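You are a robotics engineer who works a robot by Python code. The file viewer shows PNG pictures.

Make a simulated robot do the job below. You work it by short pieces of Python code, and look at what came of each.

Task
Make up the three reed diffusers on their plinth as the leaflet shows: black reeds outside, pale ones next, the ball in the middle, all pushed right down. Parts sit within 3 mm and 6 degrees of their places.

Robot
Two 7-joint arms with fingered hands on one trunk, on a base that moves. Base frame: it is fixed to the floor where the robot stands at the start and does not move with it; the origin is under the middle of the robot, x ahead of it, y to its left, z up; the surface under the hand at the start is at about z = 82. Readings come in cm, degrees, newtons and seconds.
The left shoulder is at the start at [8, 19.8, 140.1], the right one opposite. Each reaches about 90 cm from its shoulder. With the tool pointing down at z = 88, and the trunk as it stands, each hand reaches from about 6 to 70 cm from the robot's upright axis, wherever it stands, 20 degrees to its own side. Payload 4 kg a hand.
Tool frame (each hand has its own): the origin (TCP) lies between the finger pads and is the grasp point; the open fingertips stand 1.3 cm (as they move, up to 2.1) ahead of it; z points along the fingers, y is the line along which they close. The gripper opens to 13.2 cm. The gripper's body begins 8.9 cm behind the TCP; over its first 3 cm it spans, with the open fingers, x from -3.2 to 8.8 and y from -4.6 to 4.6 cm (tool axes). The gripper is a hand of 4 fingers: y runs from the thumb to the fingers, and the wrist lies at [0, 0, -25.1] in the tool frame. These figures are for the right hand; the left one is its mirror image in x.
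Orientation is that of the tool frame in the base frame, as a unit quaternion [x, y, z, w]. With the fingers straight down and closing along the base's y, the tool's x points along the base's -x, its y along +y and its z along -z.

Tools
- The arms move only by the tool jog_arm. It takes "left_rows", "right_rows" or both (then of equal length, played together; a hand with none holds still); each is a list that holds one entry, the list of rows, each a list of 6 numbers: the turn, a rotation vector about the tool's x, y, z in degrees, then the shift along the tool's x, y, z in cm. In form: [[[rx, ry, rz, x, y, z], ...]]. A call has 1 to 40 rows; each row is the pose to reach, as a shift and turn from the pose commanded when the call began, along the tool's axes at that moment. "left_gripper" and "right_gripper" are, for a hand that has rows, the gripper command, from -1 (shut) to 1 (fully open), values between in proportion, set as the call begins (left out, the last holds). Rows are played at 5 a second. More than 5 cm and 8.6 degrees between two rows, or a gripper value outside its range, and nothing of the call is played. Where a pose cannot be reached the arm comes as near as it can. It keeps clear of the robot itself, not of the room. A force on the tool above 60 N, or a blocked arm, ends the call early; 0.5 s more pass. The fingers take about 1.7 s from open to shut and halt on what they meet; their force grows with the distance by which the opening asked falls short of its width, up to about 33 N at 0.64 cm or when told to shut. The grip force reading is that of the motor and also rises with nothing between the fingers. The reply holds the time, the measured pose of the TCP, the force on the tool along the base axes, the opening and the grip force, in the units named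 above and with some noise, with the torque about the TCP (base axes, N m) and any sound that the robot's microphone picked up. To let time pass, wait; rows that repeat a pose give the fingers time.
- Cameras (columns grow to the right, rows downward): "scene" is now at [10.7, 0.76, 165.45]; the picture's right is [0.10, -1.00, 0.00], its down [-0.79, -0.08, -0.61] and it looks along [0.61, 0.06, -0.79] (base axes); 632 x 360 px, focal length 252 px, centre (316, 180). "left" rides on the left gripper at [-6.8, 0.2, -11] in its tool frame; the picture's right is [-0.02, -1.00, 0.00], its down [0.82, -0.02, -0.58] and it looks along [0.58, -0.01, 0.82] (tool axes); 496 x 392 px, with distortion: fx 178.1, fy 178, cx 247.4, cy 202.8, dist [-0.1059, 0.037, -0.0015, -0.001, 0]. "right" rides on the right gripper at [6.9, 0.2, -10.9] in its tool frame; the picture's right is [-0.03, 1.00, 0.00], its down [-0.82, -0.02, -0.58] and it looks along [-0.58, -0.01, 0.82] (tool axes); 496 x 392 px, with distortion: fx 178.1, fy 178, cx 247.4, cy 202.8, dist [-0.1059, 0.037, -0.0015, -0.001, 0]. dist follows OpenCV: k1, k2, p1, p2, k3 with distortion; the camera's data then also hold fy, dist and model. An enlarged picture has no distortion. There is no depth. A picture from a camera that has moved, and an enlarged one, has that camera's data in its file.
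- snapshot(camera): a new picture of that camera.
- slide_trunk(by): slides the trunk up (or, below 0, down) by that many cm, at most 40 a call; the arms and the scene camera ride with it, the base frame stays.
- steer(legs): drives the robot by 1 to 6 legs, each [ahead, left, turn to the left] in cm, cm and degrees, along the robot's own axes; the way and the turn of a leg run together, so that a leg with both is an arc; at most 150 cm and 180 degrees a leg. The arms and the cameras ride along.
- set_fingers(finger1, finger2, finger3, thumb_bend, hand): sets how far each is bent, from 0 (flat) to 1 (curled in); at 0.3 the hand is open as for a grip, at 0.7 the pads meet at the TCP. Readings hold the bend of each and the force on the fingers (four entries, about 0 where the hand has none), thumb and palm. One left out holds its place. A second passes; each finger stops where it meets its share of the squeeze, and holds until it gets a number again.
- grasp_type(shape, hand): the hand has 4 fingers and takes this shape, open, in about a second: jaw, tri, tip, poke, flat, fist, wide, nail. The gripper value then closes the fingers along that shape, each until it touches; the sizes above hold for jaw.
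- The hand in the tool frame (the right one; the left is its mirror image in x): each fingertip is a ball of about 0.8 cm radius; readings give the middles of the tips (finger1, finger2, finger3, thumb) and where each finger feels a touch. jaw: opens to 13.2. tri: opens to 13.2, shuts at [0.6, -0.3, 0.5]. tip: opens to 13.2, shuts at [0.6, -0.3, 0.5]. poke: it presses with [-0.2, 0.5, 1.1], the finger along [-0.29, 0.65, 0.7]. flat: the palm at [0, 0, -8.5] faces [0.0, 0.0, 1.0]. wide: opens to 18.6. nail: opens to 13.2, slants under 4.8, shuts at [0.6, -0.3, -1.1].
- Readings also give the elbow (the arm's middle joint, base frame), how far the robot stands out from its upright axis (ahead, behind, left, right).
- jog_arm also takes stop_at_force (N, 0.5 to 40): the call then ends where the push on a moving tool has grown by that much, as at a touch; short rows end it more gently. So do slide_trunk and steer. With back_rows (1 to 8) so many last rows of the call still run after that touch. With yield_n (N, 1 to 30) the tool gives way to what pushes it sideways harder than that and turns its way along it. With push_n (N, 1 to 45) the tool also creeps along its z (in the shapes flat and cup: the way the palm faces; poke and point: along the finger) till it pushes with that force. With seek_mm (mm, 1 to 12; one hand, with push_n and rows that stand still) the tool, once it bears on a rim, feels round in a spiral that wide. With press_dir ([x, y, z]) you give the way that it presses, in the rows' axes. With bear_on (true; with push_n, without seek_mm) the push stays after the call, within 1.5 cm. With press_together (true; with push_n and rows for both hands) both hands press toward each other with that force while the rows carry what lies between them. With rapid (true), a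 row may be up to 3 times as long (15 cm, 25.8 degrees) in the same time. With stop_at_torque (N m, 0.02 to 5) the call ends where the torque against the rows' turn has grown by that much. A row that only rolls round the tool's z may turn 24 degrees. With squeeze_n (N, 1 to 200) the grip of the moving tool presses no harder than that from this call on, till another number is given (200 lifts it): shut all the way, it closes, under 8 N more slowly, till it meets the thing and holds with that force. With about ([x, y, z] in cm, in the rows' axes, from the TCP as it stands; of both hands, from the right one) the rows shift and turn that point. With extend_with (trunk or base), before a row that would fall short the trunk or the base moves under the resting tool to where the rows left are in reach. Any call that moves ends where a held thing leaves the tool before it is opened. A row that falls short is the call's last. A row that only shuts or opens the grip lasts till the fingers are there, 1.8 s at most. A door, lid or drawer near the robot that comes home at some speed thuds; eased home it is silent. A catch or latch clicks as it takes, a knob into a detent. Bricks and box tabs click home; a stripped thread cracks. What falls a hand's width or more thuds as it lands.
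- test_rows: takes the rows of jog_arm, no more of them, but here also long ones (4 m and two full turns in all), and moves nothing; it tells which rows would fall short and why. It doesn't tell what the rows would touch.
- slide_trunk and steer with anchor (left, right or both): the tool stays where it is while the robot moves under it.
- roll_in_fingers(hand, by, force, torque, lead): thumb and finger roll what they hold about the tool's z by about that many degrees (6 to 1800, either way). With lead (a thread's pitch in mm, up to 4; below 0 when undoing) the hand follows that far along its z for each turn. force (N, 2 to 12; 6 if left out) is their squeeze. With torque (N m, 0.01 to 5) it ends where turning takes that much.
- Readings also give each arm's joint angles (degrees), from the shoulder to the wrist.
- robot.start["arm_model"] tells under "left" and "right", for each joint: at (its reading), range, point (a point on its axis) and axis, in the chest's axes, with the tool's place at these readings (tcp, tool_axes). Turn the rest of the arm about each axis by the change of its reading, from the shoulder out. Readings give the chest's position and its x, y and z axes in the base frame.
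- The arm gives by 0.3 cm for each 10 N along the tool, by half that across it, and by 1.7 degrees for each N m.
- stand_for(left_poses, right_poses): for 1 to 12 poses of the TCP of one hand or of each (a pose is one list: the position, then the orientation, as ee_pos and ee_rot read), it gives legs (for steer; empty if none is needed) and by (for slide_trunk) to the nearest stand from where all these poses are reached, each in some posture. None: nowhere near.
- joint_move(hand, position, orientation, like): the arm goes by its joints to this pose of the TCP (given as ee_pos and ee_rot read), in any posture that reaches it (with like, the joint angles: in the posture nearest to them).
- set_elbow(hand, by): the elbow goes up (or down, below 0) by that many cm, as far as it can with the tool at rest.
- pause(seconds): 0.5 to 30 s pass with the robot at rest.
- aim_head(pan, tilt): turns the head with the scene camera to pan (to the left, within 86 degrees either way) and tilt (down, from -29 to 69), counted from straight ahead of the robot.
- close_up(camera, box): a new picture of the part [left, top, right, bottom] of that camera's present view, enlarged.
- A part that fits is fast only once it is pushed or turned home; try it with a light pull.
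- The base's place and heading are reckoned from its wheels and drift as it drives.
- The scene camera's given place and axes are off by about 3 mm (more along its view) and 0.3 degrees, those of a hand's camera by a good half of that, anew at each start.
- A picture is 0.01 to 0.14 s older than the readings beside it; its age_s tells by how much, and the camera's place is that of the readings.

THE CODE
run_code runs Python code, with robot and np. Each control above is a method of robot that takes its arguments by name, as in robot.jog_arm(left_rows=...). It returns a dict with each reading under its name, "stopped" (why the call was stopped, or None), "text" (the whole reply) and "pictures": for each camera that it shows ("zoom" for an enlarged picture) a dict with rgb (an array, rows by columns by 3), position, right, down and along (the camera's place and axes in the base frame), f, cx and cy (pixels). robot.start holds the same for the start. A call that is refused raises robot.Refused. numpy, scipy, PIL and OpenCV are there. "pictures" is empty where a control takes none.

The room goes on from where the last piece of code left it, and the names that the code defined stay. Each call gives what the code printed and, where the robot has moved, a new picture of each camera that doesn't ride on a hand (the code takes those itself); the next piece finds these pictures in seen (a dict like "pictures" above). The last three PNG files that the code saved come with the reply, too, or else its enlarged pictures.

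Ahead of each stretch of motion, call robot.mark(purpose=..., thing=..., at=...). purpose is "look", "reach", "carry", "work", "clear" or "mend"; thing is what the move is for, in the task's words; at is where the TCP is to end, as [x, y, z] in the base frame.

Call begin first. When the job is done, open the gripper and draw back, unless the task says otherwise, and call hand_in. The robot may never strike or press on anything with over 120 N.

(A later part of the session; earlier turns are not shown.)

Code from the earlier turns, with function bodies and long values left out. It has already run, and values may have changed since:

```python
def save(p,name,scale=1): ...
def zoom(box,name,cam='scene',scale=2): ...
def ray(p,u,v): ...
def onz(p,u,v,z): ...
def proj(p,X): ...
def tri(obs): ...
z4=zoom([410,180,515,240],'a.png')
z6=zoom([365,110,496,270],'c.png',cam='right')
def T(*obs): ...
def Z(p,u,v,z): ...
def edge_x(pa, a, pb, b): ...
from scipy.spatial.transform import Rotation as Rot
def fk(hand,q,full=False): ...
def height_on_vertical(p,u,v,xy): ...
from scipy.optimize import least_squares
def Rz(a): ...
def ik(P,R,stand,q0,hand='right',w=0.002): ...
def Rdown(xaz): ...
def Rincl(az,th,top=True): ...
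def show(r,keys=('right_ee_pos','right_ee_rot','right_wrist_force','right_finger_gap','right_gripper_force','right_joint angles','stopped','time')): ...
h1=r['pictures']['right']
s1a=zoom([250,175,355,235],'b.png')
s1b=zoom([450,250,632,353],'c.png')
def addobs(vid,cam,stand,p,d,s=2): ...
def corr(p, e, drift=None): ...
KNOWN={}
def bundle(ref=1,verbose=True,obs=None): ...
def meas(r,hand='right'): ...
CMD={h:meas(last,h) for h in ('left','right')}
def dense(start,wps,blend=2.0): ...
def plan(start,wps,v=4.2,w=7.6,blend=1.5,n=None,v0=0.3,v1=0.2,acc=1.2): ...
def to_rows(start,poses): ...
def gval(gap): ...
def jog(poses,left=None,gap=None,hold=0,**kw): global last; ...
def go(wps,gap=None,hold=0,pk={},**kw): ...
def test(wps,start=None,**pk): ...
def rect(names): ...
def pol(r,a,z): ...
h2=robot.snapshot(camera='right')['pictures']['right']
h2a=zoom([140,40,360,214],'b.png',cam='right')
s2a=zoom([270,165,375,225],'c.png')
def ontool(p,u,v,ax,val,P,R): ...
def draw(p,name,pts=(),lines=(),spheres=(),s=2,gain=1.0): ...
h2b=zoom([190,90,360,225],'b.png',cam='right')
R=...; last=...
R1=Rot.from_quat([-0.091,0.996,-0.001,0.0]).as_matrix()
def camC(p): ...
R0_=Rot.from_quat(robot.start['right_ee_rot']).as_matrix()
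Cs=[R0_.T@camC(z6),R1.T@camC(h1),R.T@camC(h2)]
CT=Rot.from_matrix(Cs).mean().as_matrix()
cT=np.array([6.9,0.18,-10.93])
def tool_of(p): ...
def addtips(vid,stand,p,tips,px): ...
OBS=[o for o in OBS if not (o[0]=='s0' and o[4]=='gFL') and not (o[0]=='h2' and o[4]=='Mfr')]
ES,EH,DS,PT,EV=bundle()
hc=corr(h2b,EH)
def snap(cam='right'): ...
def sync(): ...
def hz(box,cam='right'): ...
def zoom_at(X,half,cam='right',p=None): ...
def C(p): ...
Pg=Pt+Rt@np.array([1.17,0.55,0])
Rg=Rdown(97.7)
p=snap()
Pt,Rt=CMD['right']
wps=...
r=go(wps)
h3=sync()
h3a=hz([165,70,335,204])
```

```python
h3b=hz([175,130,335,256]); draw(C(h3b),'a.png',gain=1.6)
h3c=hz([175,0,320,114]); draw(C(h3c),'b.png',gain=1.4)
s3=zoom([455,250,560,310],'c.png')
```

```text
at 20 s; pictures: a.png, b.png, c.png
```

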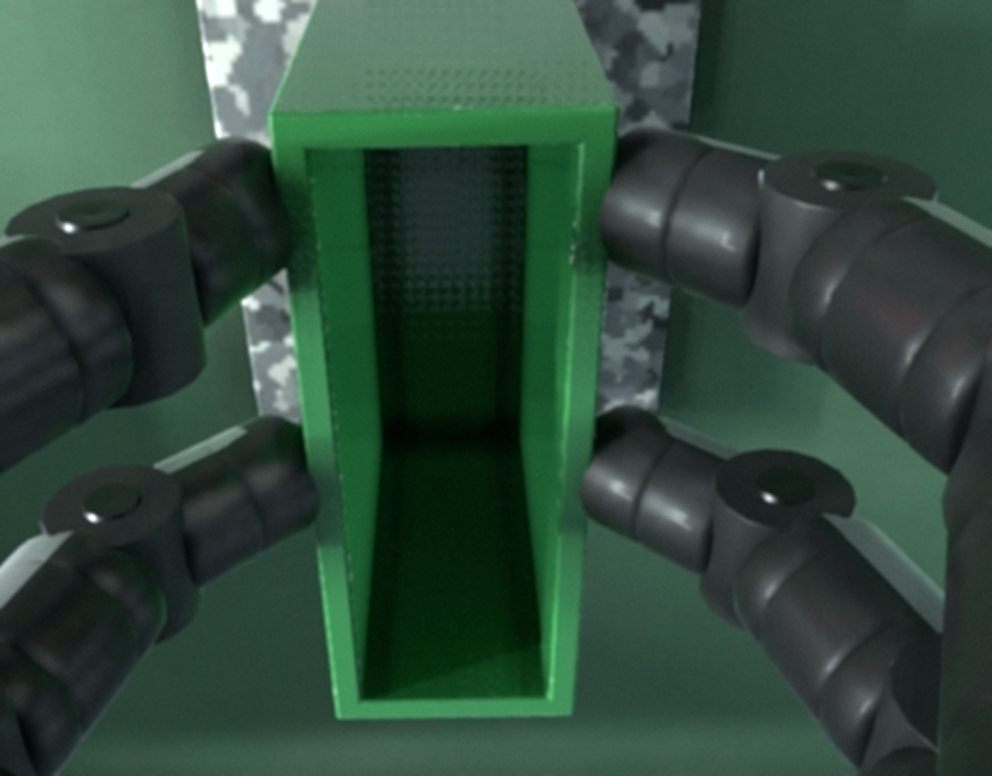

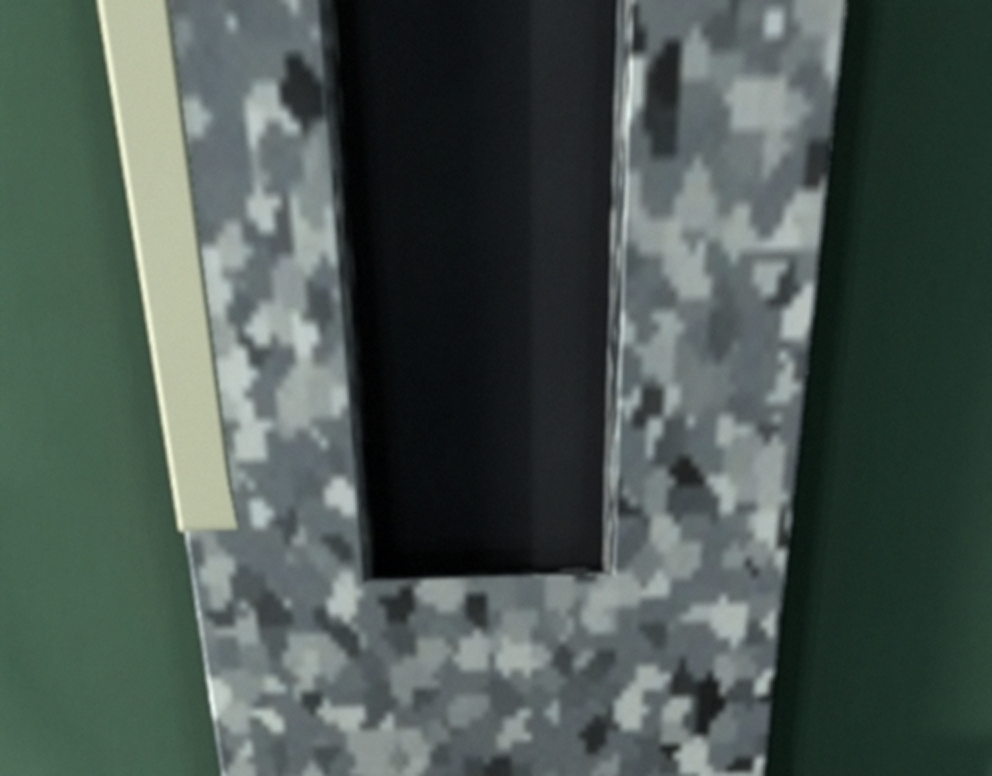

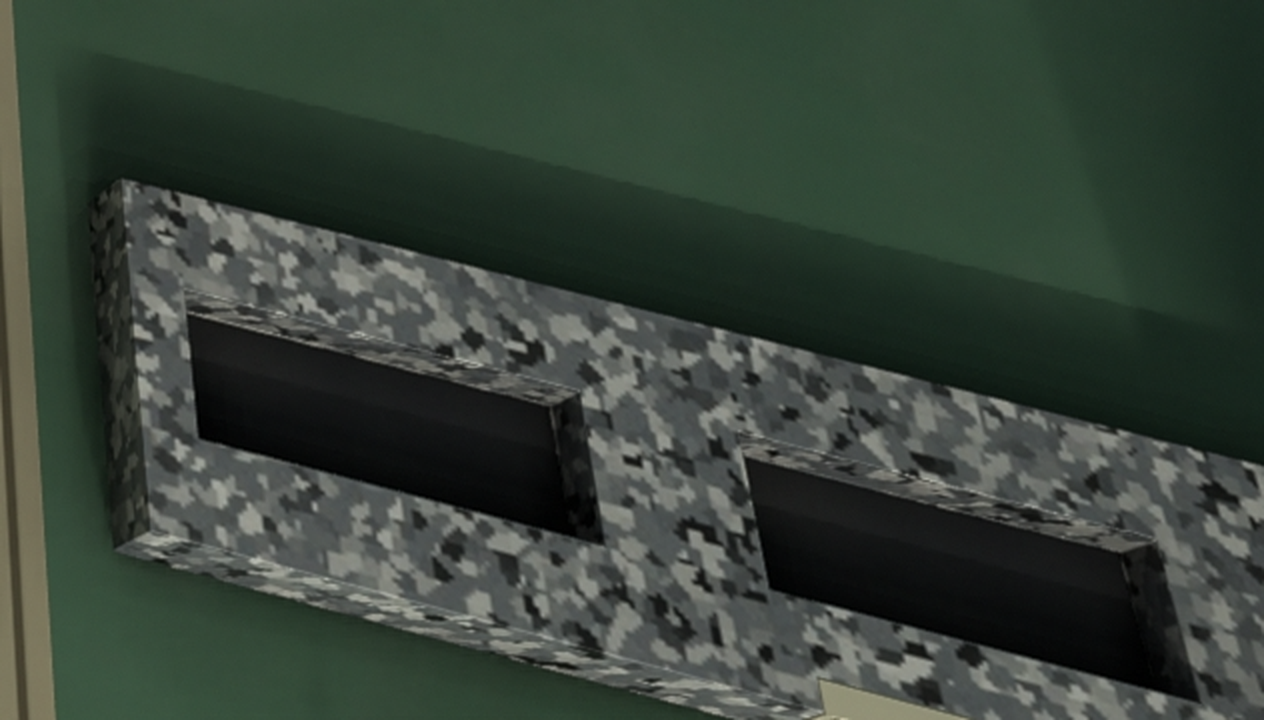

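```python
addobs('h3','right',1,h3c,dict(pMFR=(362,580),pMBR=(614,572),L2=(237,528),L3=(179,530)))
addobs('s3','scene',1,s3,dict(pLFL=(199,436),pLFR=(603,543),pMFL=(768,587),pMFR=(1200,702),pMBR=(1158,544),L1=(820,680),PBL=(122,179),PFL=(150,531)))
ES,EH,DS,PT,EV=bundle()
for n in ['pMFR','pMBR','L2','L3','L1','pMFL','pLFR','pLFL','pRFL','pRFR']: print(n,PT[n],end='; ')
print()
for zt in (84.3,):
    print('scene s3',[Z(C(s3),*q,zt) for q in [(199,436),(603,543),(582,393),(185,292),(768,587),(1200,702),(1158,544),(739,436)]])
    print('scene s1b',[Z(C(s1b),*q,zt) for q in [(148,258),(380,319),(478,345),(725,411),(825,437),(1091,507)]])
    print('scene z4',[Z(corr(z4,ES,DS[0]),*q,zt) for q in [(249,413),(372,424),(682,447),(806,458),(1119,483)]])
    print('hand',[Z(C(h3c),*q,zt) for q in [(362,580),(614,572),(322,0),(634,0),(215,760),(767,760),(845,0)]])
def fitpose(obs,P0,R0):
    # obs: (picture, local point, u, v) 2x px
    def f(x):
        R=Rot.from_rotvec(x[3:]).as_matrix()@R0
        return np.concatenate([proj(p,P0+x[:3]+R@np.array(X))[0]-np.array([u,v])/2 for p,X,u,v in obs])
    s=least_squares(f,np.zeros(6)); print('fit rms',s.fun.std().round(2))
    return P0+s.x[:3],Rot.from_rotvec(s.x[3:]).as_matrix()@R0
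BL,BW,BH=9.1,3.52,7.3
def bottle_pose(top,bot):
    Pt,Rt=CMD['right']; (p,a),(q,b)=top,bot
    loc=[(BL/2,-BW/2,0),(BL/2,BW/2,0),(-BL/2,BW/2,0),(-BL/2,-BW/2,0)]
    ob=[(C(p),X,*uv) for X,uv in zip(loc,a) if uv]+[(C(q),X,*uv) for X,uv in zip([(BL/2,-BW/2,BH),(BL/2,BW/2,BH)],b) if uv]
    P,R=fitpose(ob,Pt,Rt); print('in tool',Rt.T@(P-Pt),np.degrees(Rot.from_matrix(Rt.T@R).as_rotvec()),'world rim',P,'bottom',P+R[:,2]*BH,'axes',R[:,0],R[:,2].round(3).tolist()); return P,R
Pb,Rb=bottle_pose((h3b,[(270,113),(617,104),(573,714),(336,719)]),(h3a,[(376,327),(576,322)]))
```

```text
scene [-0.19  0.35 -0.67 -0.13  0.3  -0.11] [0.17 0.19 0.1  0.12 0.11 0.07] 
hand [-0.02  0.35  0.36  0.23  0.05  0.15] [0.03 0.04 0.05 0.11 0.07 0.07] 
drift [0] [[0.33 0.09 0.  ]] rms px 0.5049459550590121
outliers [(('h2', 'h2tip0'), [-0.5, -2.2]), (('h2', 'h2tip3'), [0.2, 2.4]), (('h3', 'pMFR'), [2.0, -0.6])]
pMFR [ 61.03 -50.32  84.28]; pMBR [ 64.72 -50.32  84.31]; L2 [ 59.19 -49.67  84.36]; L3 [ 58.36 -49.67  84.37]; L1 [ 59.09 -41.73  84.37]; pMFL [ 61.   -41.    84.29]; pLFR [ 61.01 -37.29  84.29]; pLFL [ 60.63 -27.67  85.08]; pRFL [ 61.2  -54.15  84.06]; pRFR [ 61.04 -63.18  84.44]; 
scene s3 [array([ 60.99, -28.03,  84.3 ]), array([ 61.03, -37.27,  84.3 ]), array([ 64.7 , -37.36,  84.3 ]), array([ 64.61, -28.01,  84.3 ]), array([ 61.04, -40.94,  84.3 ]), array([ 61.08, -50.28,  84.3 ]), array([ 64.7 , -50.29,  84.3 ]), array([ 64.65, -40.95,  84.3 ])]
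scene s1b [array([ 60.96, -28.03,  84.3 ]), array([ 61.04, -37.25,  84.3 ]), array([ 61.06, -41.03,  84.3 ]), array([ 61.09, -50.29,  84.3 ]), array([ 61.13, -53.95,  84.3 ]), array([ 61.21, -63.38,  84.3 ])]
scene z4 [array([ 60.95, -37.3 ,  84.3 ]), array([ 60.92, -41.01,  84.3 ]), array([ 61.02, -50.32,  84.3 ]), array([ 60.99, -54.  ,  84.3 ]), array([ 61.03, -63.26,  84.3 ])]
hand [array([ 60.96, -50.35,  84.3 ]), array([ 64.74, -50.32,  84.3 ]), array([ 60.99, -44.61,  84.3 ]), array([ 64.73, -44.69,  84.3 ]), array([ 58.35, -52.71,  84.3 ]), array([ 67.35, -52.89,  84.3 ]), array([ 67.27, -44.74,  84.3 ])]
fit rms 0.73
in tool [-1.44  0.03 -0.17] [0.01 0.01 0.46] world rim [ 62.8  -58.1   93.44] bottom [ 62.79 -58.09  86.14] axes [0. 1. 0.] [-0.002, 0.002, -1.0]
at 20 s; pictures: none, as the robot has not moved
```

```python
def held(Pobj,Robj):
    Pt,Rt=CMD['right']; return Rt.T@(Pobj-Pt),Rt.T@Robj
def tcp_for(Pobj,Robj,g):
    Rt=Robj@g[1].T; return np.array(Pobj)-Rt@g[0],Rt
def obj_now(g):
    Pt,Rt=CMD['right']; return Pt+Rt@g[0],Rt@g[1]
def rep(g,lab=''):
    P,R=obj_now(g); print(lab,'obj',P,'az',round(np.degrees(np.arctan2(R[1,0],R[0,0])),2),'z axis',R[:,2].round(3).tolist()); return P,R
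POCK={'R':np.array([62.88,-58.66]),'M':np.array([62.86,-45.66]),'L':np.array([62.84,-32.66])}; PAZ=90.1
g=held(Pb+Rb[:,2]*BH,Rb)
r=go([tcp_for(np.r_[POCK['R'],84.75],Rdown(PAZ),g)],pk=dict(v=0.6),hold=1); sync(); rep(g)
h4=hz([165,60,335,194]); draw(C(h4),'a.png',gain=1.4,lines=[[np.r_[POCK[k]+[a*1.87,b*4.665],84.3] for a,b in [(-1,-1),(-1,1),(1,1),(1,-1),(-1,-1)]] for k in 'RM'])
```

```text
t 21.7 rows 4 pos [ 62.94 -56.92  91.97] err [0.1  0.3  0.09] rot err [ 0.26  0.09 -0.08] F [-0.3, -1.2, -1.2] gap 3.05 grip 16.3 q [66, 39, 24, 29, 37, -112, -19] chest 137.03 stopped None
["right joints allow a turn about the tool's z of: [190.0, -150.0]"]
 obj [ 62.9  -58.36  84.75] az 89.83 z axis [-0.001, 0.002, -1.0]
at 22 s; pictures: scene, a.png
```

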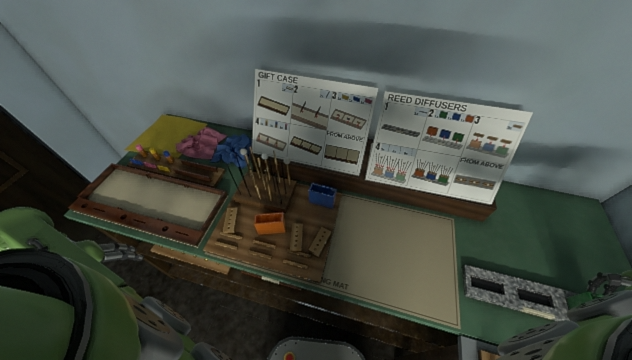

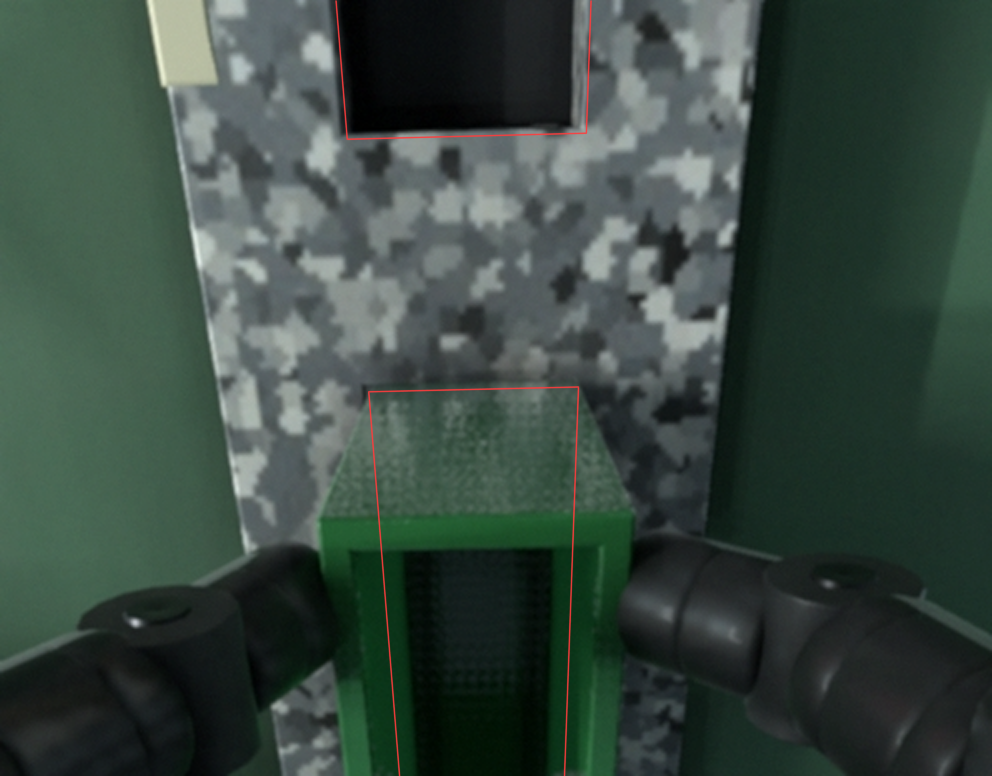

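```python
r=robot.pause(seconds=1.0); last=r; print(meas(r)[0],r['right_joint angles'],r['right_wrist_force']); sync(); print(CMD['right'][0]); rep(g)
```

```text
[ 62.92 -56.94  91.99] [66.0, 39.2, 23.6, 29.2, 36.9, -112.5, -19.2] [-0.6, -0.6, -1.3]
[ 62.85 -56.96  91.91]
 obj [ 62.88 -58.38  84.77] az 89.83 z axis [-0.001, 0.002, -1.0]
at 23 s; pictures: scene
```

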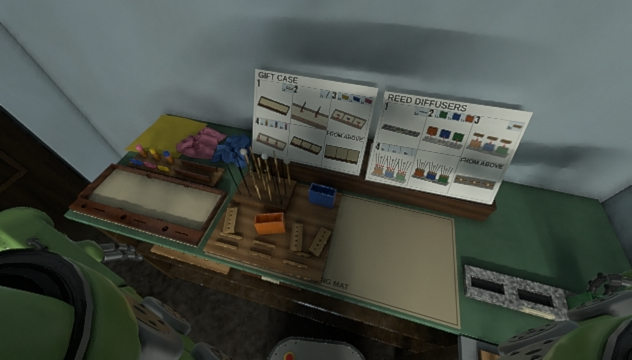

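```python
POCK={'R':np.array([62.84,-58.6]),'M':np.array([62.83,-45.62]),'L':np.array([62.82,-32.64])}
r=go([tcp_for(np.r_[POCK['R'],84.55],Rdown(PAZ),g)],pk=dict(v=0.6),hold=1); sync(); P,R=rep(g)
if np.abs(P[:2]-POCK['R']).max()<0.12:
    r=go([tcp_for(np.r_[POCK['R'],82.6],Rdown(PAZ),g)],pk=dict(v=0.3),stop_at_force=5); sync(); rep(g)
h4=hz([165,60,335,194]); draw(C(h4),'a.png',gain=1.4)
```

```text
t 23.2 rows 2 pos [ 62.98 -57.35  91.69] err [ 0.18 -0.19  0.01] rot err [-0.23 -0.07  0.41] F [-0.2, 0.1, -2.5] gap 3.05 grip 16.0 q [66, 40, 23, 29, 36, -112, -20] chest 137.03 stopped None
["right joints allow a turn about the tool's z of: [200.0, -150.0]"]
 obj [ 62.92 -58.87  84.72] az 90.53 z axis [0.0, -0.006, -1.0]
at 23 s; pictures: scene, a.png
```

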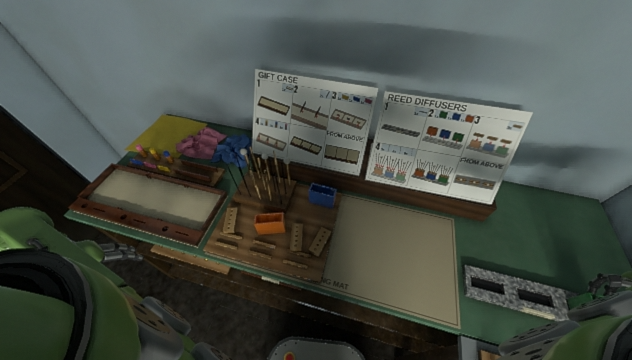

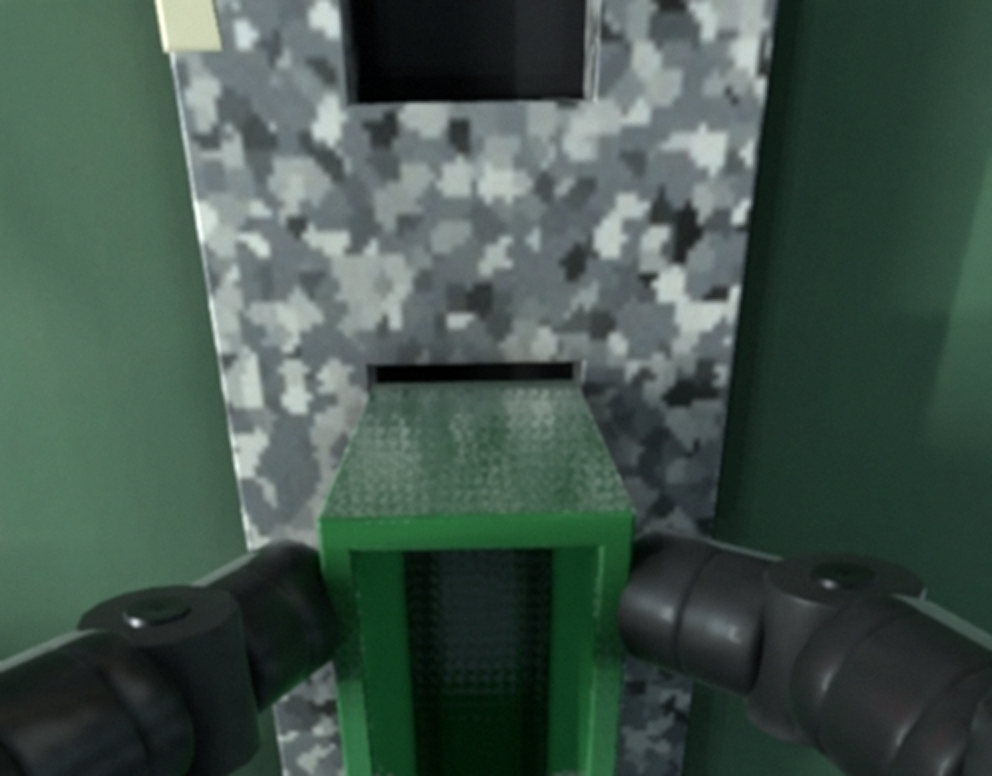

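```python
a,b=Z(C(h4),368,363,84.3),Z(C(h4),582,361,84.3); print(a,b,Z(C(h4),346,104,84.3),Z(C(h4),598,99,84.3))
P,R=obj_now(g); print('bottle near edge',P+R[:,0]*BL/2, Z(C(h4),376,384,P[2]),Z(C(h4),577,380,P[2]))
POCK['R']=np.array([(a[0]+b[0])/2,(a[1]+b[1])/2-4.665]); print(POCK['R'])
r=go([tcp_for(np.r_[POCK['R'],84.65],Rdown(PAZ),g)],pk=dict(v=0.6),hold=3); tgt=CMD['right']; sync(); P,R=rep(g); print(r['right_joint angles'])
h4=hz([165,60,335,194]); draw(C(h4),'a.png',gain=1.4)
```

```text
[ 61.   -54.05  84.3 ] [ 64.74 -54.05  84.3 ] [ 60.93 -50.42  84.3 ] [ 64.79 -50.39  84.3 ]
bottle near edge [ 62.87 -54.32  84.7 ] [ 61.15 -54.31  84.72] [ 64.63 -54.28  84.72]
[ 62.87 -58.71]
t 24.1 rows 4 pos [ 62.96 -57.12  91.59] err [ 0.13  0.15 -0.19] rot err [ 0.1  -0.39  0.01] F [-1.0, 0.3, -2.1] gap 3.05 grip 15.8 q [66, 39, 23, 29, 37, -112, -20] chest 137.03 stopped None
["right joints allow a turn about the tool's z of: [190.0, -150.0]"]
 obj [ 62.85 -58.68  84.47] az 89.93 z axis [0.005, 0.004, -1.0]
[66.3, 39.1, 23.3, 29.3, 36.9, -111.8, -19.9]
at 24 s; pictures: scene, a.png
```

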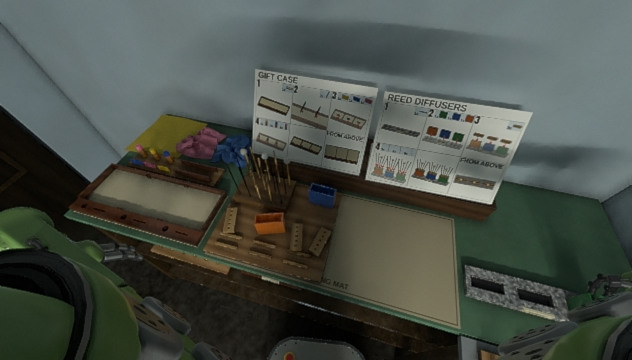

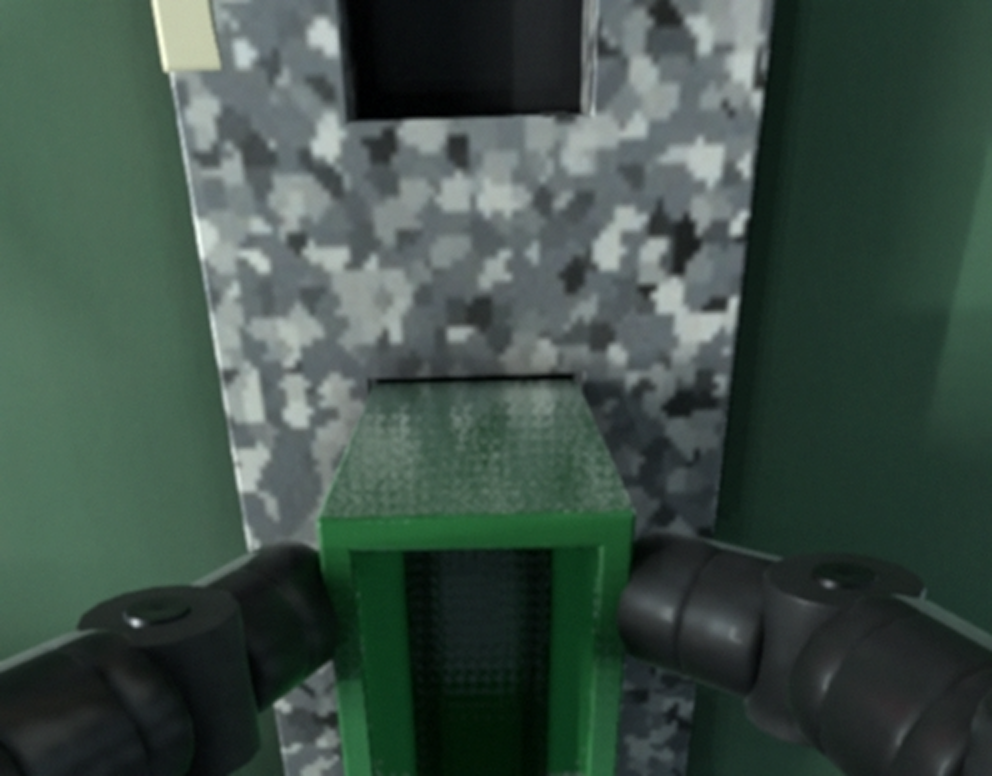

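```python
Pt,Rt=CMD['right']
r=go([(Pt+[0,0,-1.9],Rt)],pk=dict(v=0.25,v0=0.1),stop_at_force=6); sync(); rep(g); print(r['right_ft_torque'],r['right_finger forces'])
h4=hz([165,60,335,194]); draw(C(h4),'a.png',gain=1.4)
```

```text
t 26.4 rows 8 pos [ 62.82 -57.19  90.33] err [0.05 0.08 0.62] rot err [-0.14 -0.1   0.18] F [0.2, 0.0, 0.5] gap 3.05 grip 16.2 q [66, 40, 21, 28, 35, -109, -22] chest 137.03 stopped stopped in row 8 (right hand): the force on the tool changed by as much as was asked; the commanded pose now lies on the row's line, as far along as the tool got
["right joints allow a turn about the tool's z of: [200.0, -150.0]", "stopped in row 8 (right hand): the force on the tool changed by as much as was asked; the commanded pose now lies on the row's line, as far along as the tool got"]
 obj [ 62.88 -58.64  83.16] az 89.9 z axis [0.004, 0.001, -1.0]
[0.05, 0.01, 0.03] [14.2, 13.8, 13.1, 0.0, 14.6, 0.0]
at 26 s; pictures: scene, a.png
```

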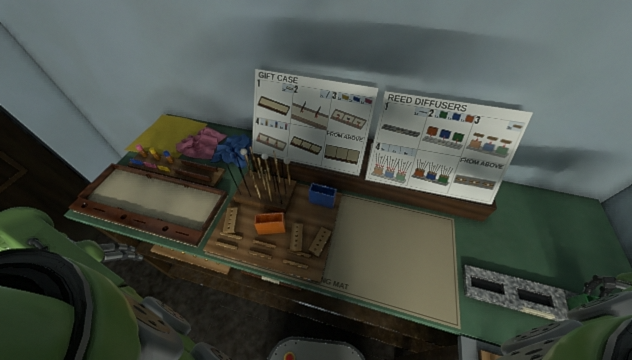

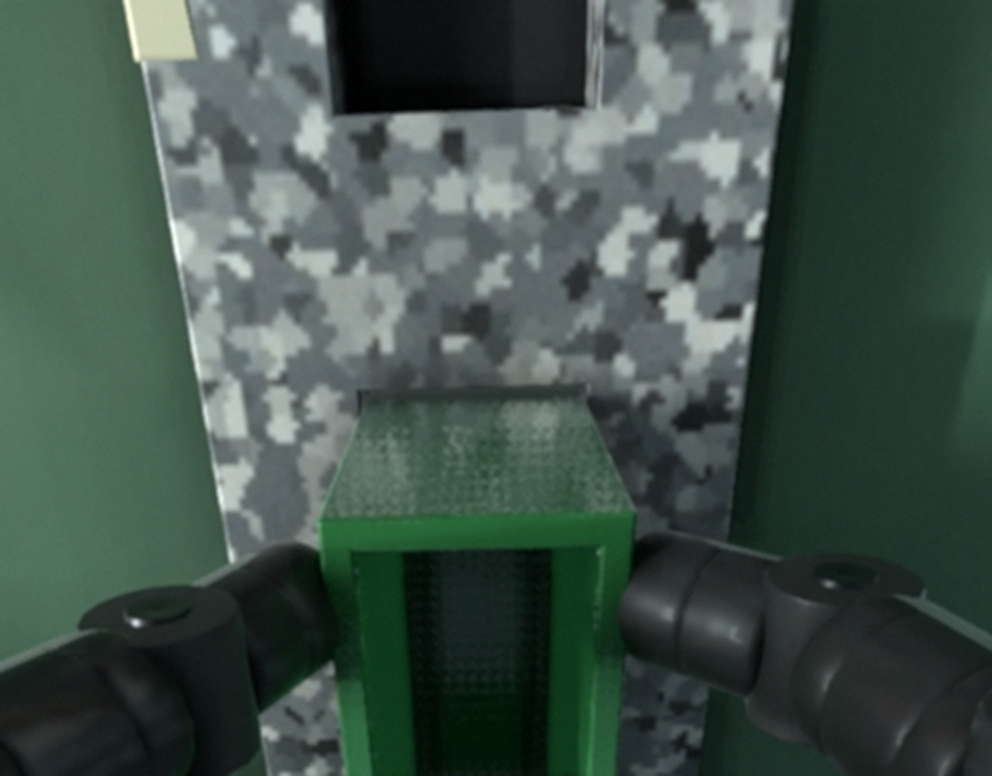

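```python
print('pocket floor',height_on_vertical(C(s3),551,405,[64.72,-37.33]))
print('leaflet corners',T((C(s2a),1078,134),(C(h1),503,508)),T((C(s2a),1155,181),(C(h1),473,494)))
print('stand foot',Z(C(s1a),760,85,82.4),Z(C(s2a),1150,365,82.4))
```

```text
pocket floor [ 64.74 -37.32  83.06]
leaflet corners (array([87.51, 11.35, 91.53]), array([0.01, 0.01])) (array([86.66,  8.84, 91.16]), array([0.03, 0.03]))
stand foot [86.96 28.65 82.4 ] [86.31  7.47 82.4 ]
at 26 s; pictures: none, as the robot has not moved
```

```python
ERRS=[]
def look(alpha=0.0,lab=''):
    global ACT
    p=snap(); ACT=tool_of(p); Pc,Rc=CMD['right']; e=ACT[0]-Pc; er=Rot.from_matrix(ACT[1]@Rc.T).as_rotvec()
    ERRS.append((lab,e,np.degrees(er))); print('actual',ACT[0],'minus cmd',e,np.degrees(er))
    if alpha: CMD['right']=(Pc+alpha*e,Rot.from_rotvec(alpha*er).as_matrix()@Rc)
    return p
def obj_now(g): return ACT[0]+ACT[1]@g[0],ACT[1]@g[1]
def held(Pobj,Robj): return ACT[1].T@(Pobj-ACT[0]),ACT[1].T@Robj
def jog(poses,left=None,gap=None,hold=0,pre=0,**kw):
    global last
    start=CMD['right']; poses=[start]*pre+list(poses)+[poses[-1]]*hold
    a=dict(right_rows=[to_rows(start,poses)])
    if gap is not None: a['right_gripper']=gval(gap)
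    r=robot.jog_arm(**a,**kw); last=r
    short='out of reach' in r['text']
    P,R=meas(r)
    if r['stopped'] or short or 'push_n' in kw or 'yield_n' in kw:
        A=tool_of(snap())
        if r['stopped'] and "lies on the row's line" in r['stopped']:
            Ps=np.array([start[0]]+[q[0] for q in poses]); best=None
            for i in range(len(poses)):
                d=Ps[i+1]-Ps[i]; t=np.clip((A[0]-Ps[i])@d/(d@d+1e-9),0,1); X=Ps[i]+t*d; e=np.linalg.norm(X-A[0])
                if best is None or e<best[0]: best=(e,X,poses[i][1])
            CMD['right']=(best[1],best[2])
        else: CMD['right']=A
    else: CMD['right']=poses[-1]
    print('t',r['time'],'rows',len(poses),'pos',P,'F',r['right_wrist_force'],'gap',r['right_finger_gap'],'fing',r['right_finger forces'],'q',np.round(r['right_joint angles']).astype(int).tolist(),'chest',r['chest position'][2],'STOP '+r['stopped'][:90] if r['stopped'] else '')
    extra=[l for l in r['text'].split('\n') if not l.startswith(('left_','right_','time','trunk travel','robot x','stands out','chest','head pan','right joints allow','left joints allow','stopped in'))]
    if extra: print(extra)
    return r
def go(wps,gap=None,hold=0,pre=0,pk={},**kw): return jog(plan(CMD['right'],wps,**pk),gap=gap,hold=hold,pre=pre,**kw)
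sync(); Pt,Rt=CMD['right']
cb,ab=rect(['bFL','bFR','bBR','bBL']); print(cb,ab)
robot.mark(purpose='reach',thing='blue bottle',at=[cb[0],cb[1],89.6])
r=go([(Pt+[0,0,4.5],Rt),([66,-35,96],Rdown(90)),([74,0,96],Rdown(89)),([cb[0]-0.2,cb[1]-1,95.5],Rdown(ab)),([cb[0],cb[1],93.2],Rdown(ab))],gap=5.0,pre=2)
p=look(0,'blue hover'); h5=hz([150,60,370,234]); draw(C(h5),'a.png',gain=1.7,lines=[[PT['b'+k] for k in ('FL','FR','BR','BL','FL')]])
s5=zoom([500,262,632,337],'b.png')
```

```text
[78.47 22.46 90.54] 88.19313459012726
t 33.1 rows 27 pos [78.6  22.72 93.09] F [0.3, -0.5, 0.7] gap 5.07 fing [0.0, 0.0, 0.0, 0.1, 0.1, 0.1] q [-23, 37, 37, 15, 35, -108, 70] chest 136.89 
actual [78.44 22.63 93.07] minus cmd [-0.03  0.17 -0.13] [-0.11  0.1   0.14]
at 33 s; pictures: scene, a.png, b.png
```

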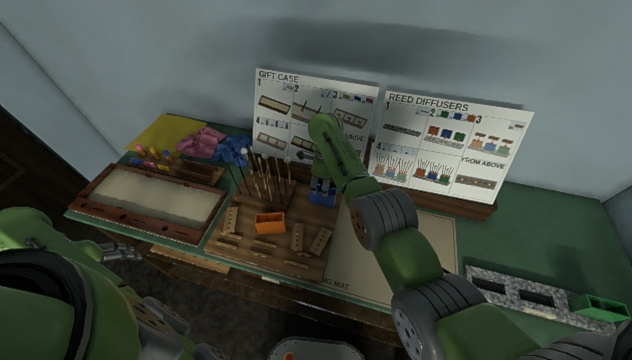

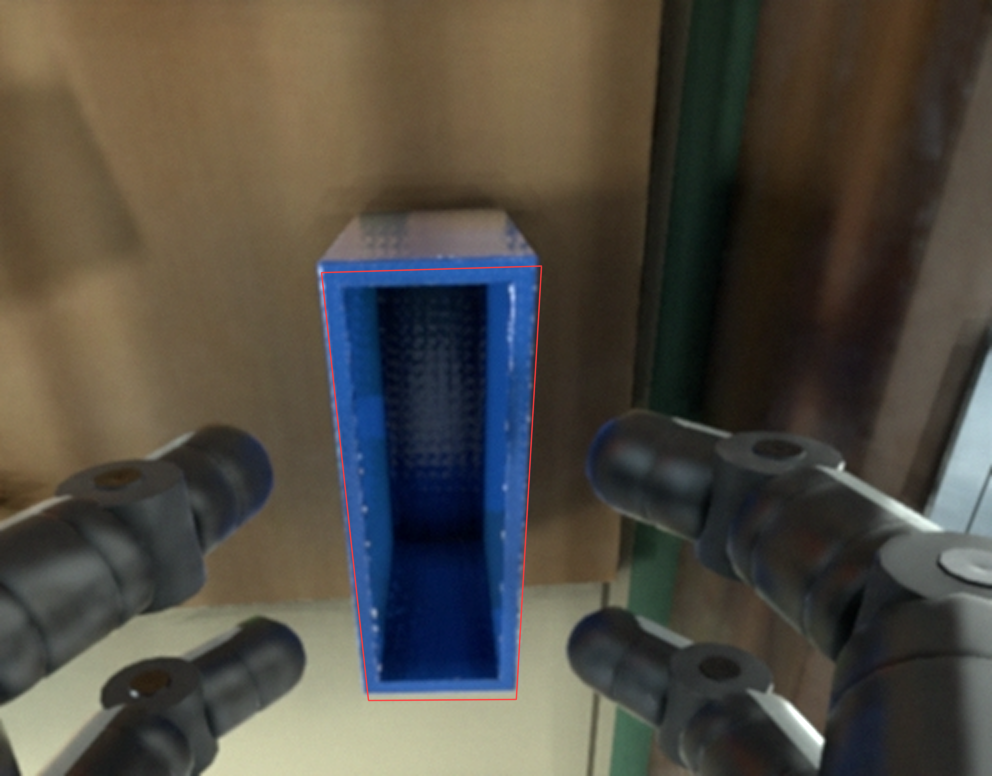

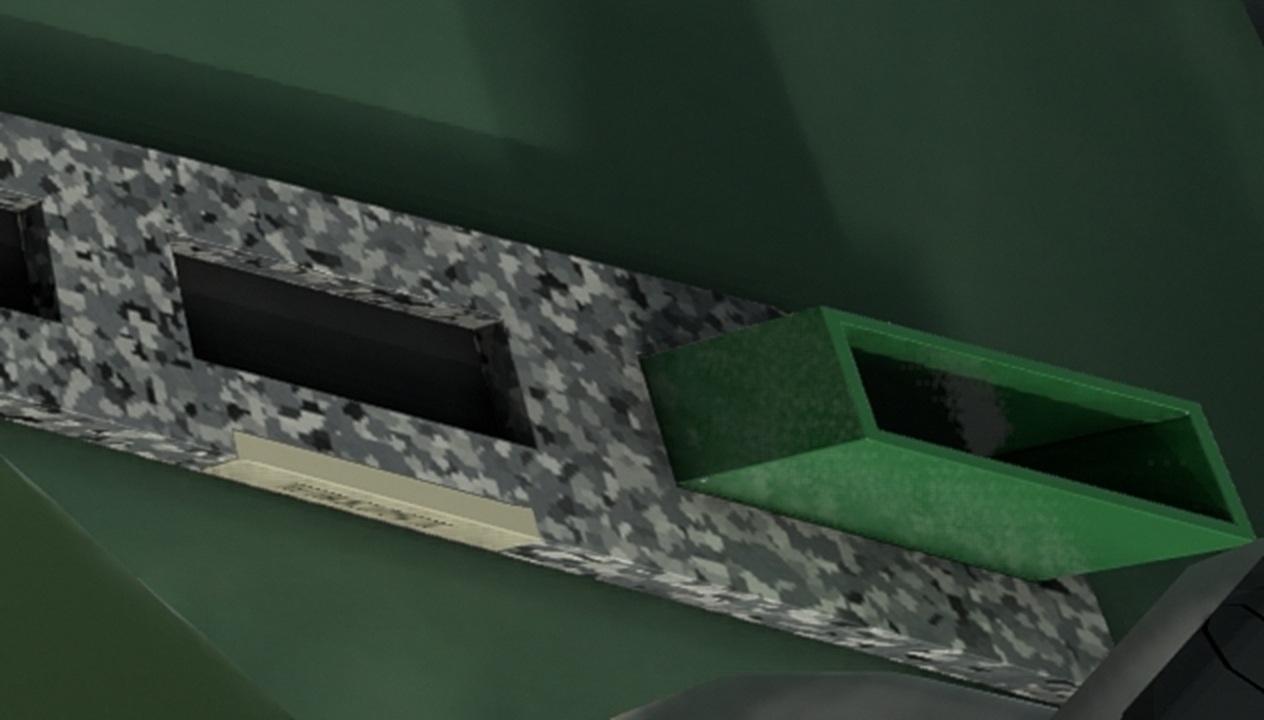

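```python
Pt,Rt=CMD['right']
r=go([([78.43,22.75,89.75],Rt)],pk=dict(v=1.2),stop_at_force=5)
if not r['stopped']:
    r=jog([CMD['right']],gap=0,squeeze_n=16)
look(0,'blue grip'); h6=hz([165,75,375,241]); draw(C(h6),'a.png',gain=1.7); h6b=hz([165,130,335,264]); draw(C(h6b),'b.png',gain=1.7)
```

```text
t 35.7 rows 4 pos [78.61 22.81 89.54] F [-0.4, -1.1, -0.1] gap 5.07 fing [0.1, 0.0, 0.1, 0.0, 0.0, 0.0] q [-23, 40, 29, 15, 32, -102, 67] chest 136.89 
t 37.0 rows 1 pos [78.58 22.8  89.49] F [0.4, 0.2, -0.5] gap 3.39 fing [9.6, 10.0, 9.4, 0.0, 10.0, 0.0] q [-23, 40, 29, 15, 32, -102, 67] chest 136.89 
actual [78.47 22.73 89.68] minus cmd [ 0.04 -0.02 -0.07] [-0.05  0.18  0.08]
at 37 s; pictures: scene, a.png, b.png
```

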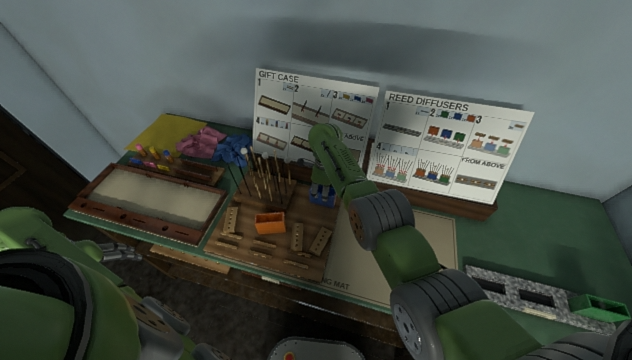

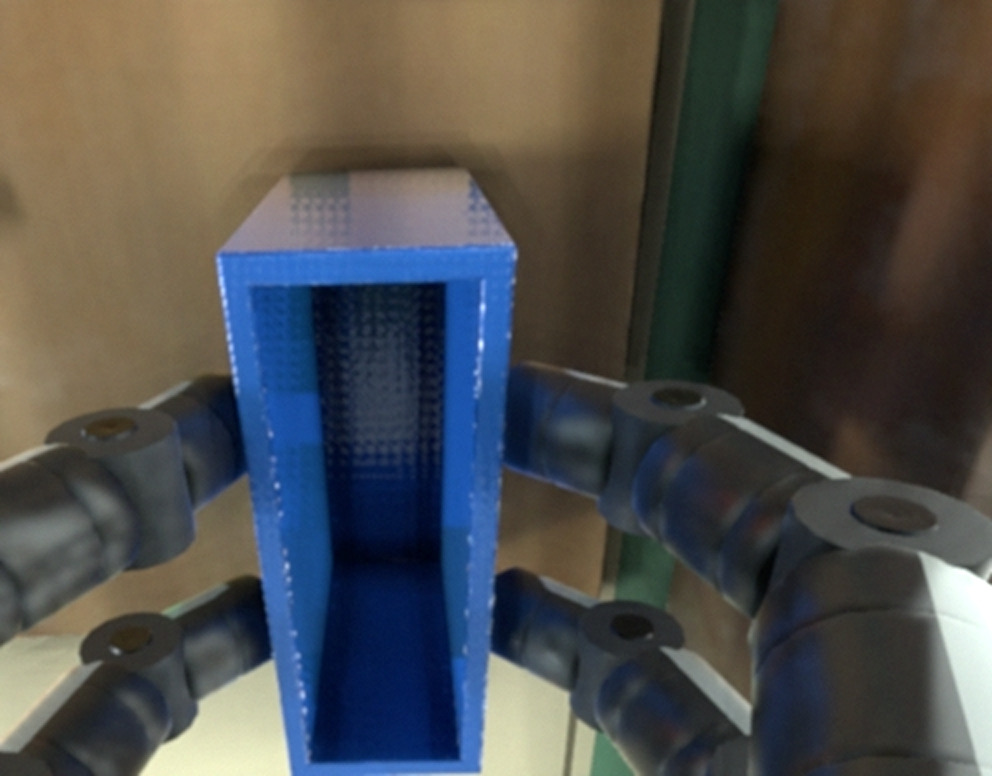

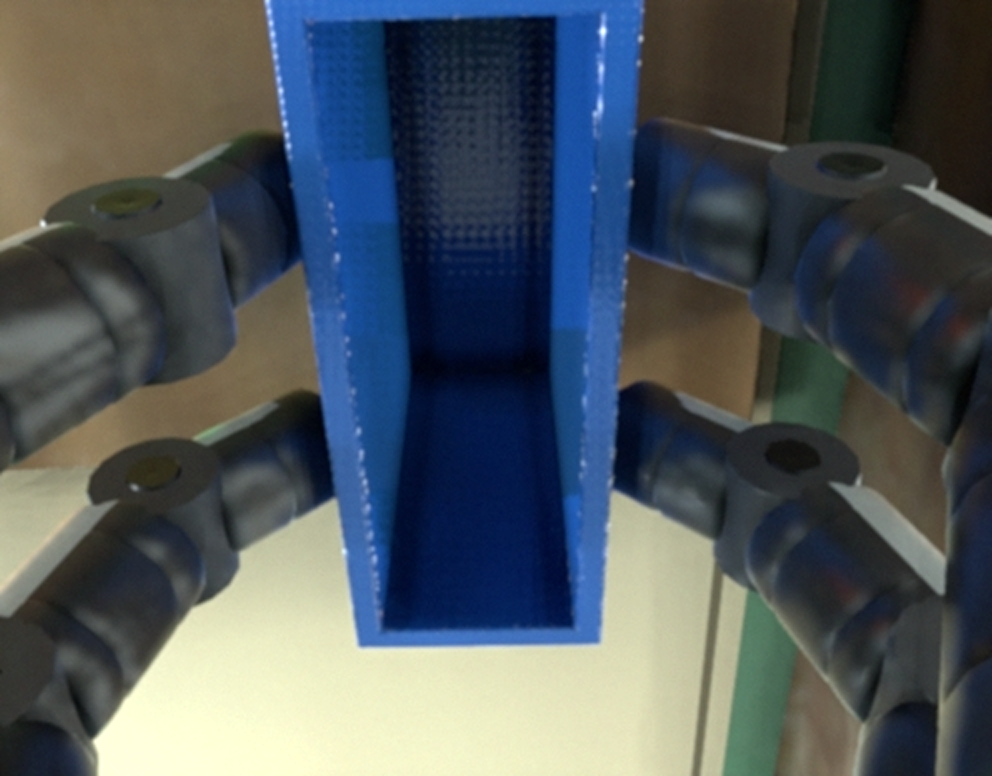

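```python
def bottle_pose(obs):
    loc={'nl':(BL/2,-BW/2,0),'nr':(BL/2,BW/2,0),'fr':(-BL/2,BW/2,0),'fl':(-BL/2,-BW/2,0),'bl':(BL/2,-BW/2,BH),'br':(BL/2,BW/2,BH)}
    Pt,Rt=ACT; ob=[(C(p),loc[k],*uv) for p,d in obs for k,uv in d.items()]
    P,R=fitpose(ob,Pt,Rt); print('in tool',Rt.T@(P-Pt),np.degrees(Rot.from_matrix(Rt.T@R).as_rotvec()),'world rim',P,'bottom',P+R[:,2]*BH); return P,R
Pb,Rb=bottle_pose([(h6,dict(nl=(218,255),nr=(517,245),bl=(287,173),br=(468,168))),(h6b,dict(fl=(358,646),fr=(601,643)))])
g=held(Pb+Rb[:,2]*BH,Rb)
POCK['M']=np.array([62.86,-45.7]); POCK['L']=np.array([62.85,-32.7])
Pt,Rt=CMD['right']; Pe,Re=tcp_for(np.r_[POCK['M'],84.8],Rdown(PAZ),g)
robot.mark(purpose='carry',thing='blue bottle',at=(Pe-[0,0,1.65]).tolist())
r=go([(Pt+[-0.2,0,2.8],Rt),([75,12,94],Rdown(89)),([69,-15,94],Rdown(90)),(Pe+[0.5,4,2.5],Re),(Pe+[0,0,0.8],Re),(Pe,Re)],hold=2,pk=dict(blend=1.0))
look(0,'blue over pocket'); rep(g)
def pocket_lines(): return [[np.r_[POCK[k]+[a*1.87,b*4.665],84.3] for a,b in [(-1,-1),(-1,1),(1,1),(1,-1),(-1,-1)]] for k in 'RML']
def box_lines(P,R,l,w): return [[P+R@np.array([a*l/2,b*w/2,0]) for a,b in [(-1,-1),(-1,1),(1,1),(1,-1),(-1,-1)]]]
h7=hz([185,55,315,158]); draw(C(h7),'a.png',gain=1.3); draw(C(h7),'b.png',gain=1.3,lines=pocket_lines()+box_lines(*obj_now(g),BL,BW))
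```

```text
fit rms 0.45
in tool [-0.03 -0.09 -0.9 ] [-0.63  0.39  0.02] world rim [78.37 22.7  90.57] bottom [78.43 22.74 83.27]
t 42.6 rows 24 pos [ 63.1  -45.54  91.13] F [0.3, 1.0, -2.2] gap 3.35 fing [13.4, 13.4, 13.4, 0.0, 13.6, 0.0] q [58, 6, 56, 36, 41, -122, -6] chest 136.75 
actual [ 63.12 -45.67  91.  ] minus cmd [ 0.18  0.   -0.2 ] [-0.02  0.11 -0.  ]
 obj [ 63.03 -45.7   84.6 ] az 90.1 z axis [-0.002, -0.0, -1.0]
at 43 s; pictures: scene, a.png, b.png
```

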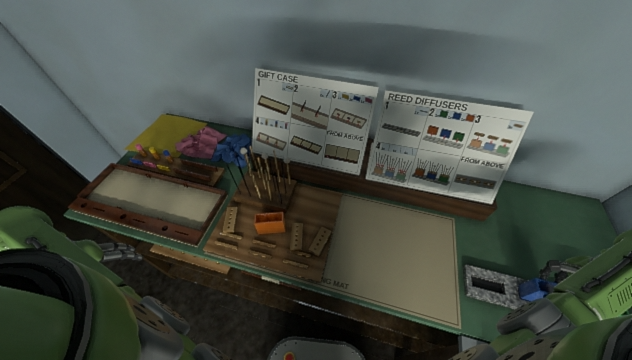

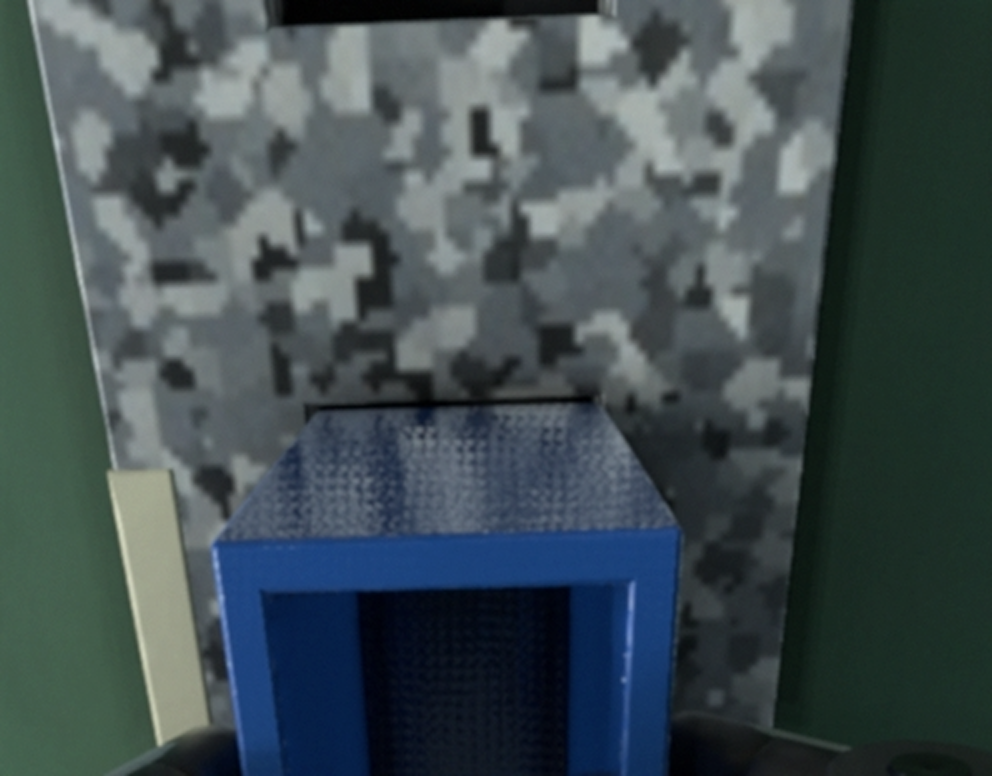

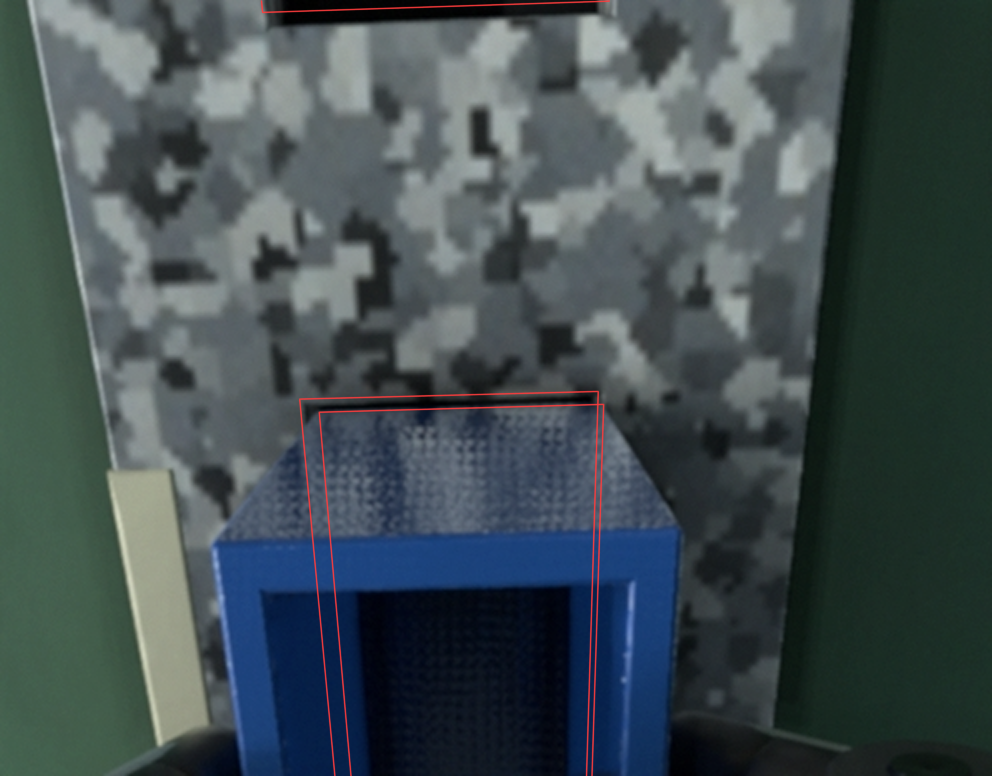

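```python
a,b=Z(C(h7),305,405,84.3),Z(C(h7),603,396,84.3); P,R=obj_now(g); a2,b2=Z(C(h7),318,412,P[2]),Z(C(h7),602,402,P[2]); print(a,b,a2,b2)
d=((a+b)-(a2+b2))/2; d[1]-=0.115; d[2]=0; print(d)
Pt,Rt=CMD['right']
r=jog([(Pt+d,Rt)]*2+plan((Pt+d,Rt),[(Pt+d+[0,0,-2.0],Rt)],v=0.3,v0=0.1),stop_at_force=6)
look(0,'blue in'); rep(g); draw(C(hz([165,60,335,194])),'a.png',gain=1.3)
```

```text
[ 61.05 -41.1   84.3 ] [ 64.79 -41.09  84.3 ] [ 61.24 -41.15  84.6 ] [ 64.76 -41.12  84.6 ]
[-0.08 -0.08  0.  ]
t 44.4 rows 9 pos [ 62.93 -45.79  90.56] F [0.4, 0.0, -0.6] gap 3.36 fing [13.7, 14.7, 14.1, 0.0, 13.7, 0.0] q [58, 6, 56, 36, 41, -121, -6] chest 136.75 STOP stopped in row 6 (right hand): the force on the tool changed by as much as was asked; the 
actual [ 62.88 -45.79  90.7 ] minus cmd [ 0.02 -0.05 -0.  ] [-0.2   0.08 -0.05]
 obj [ 62.79 -45.84  84.29] az 90.05 z axis [-0.001, -0.004, -1.0]
at 44 s; pictures: scene, a.png
```

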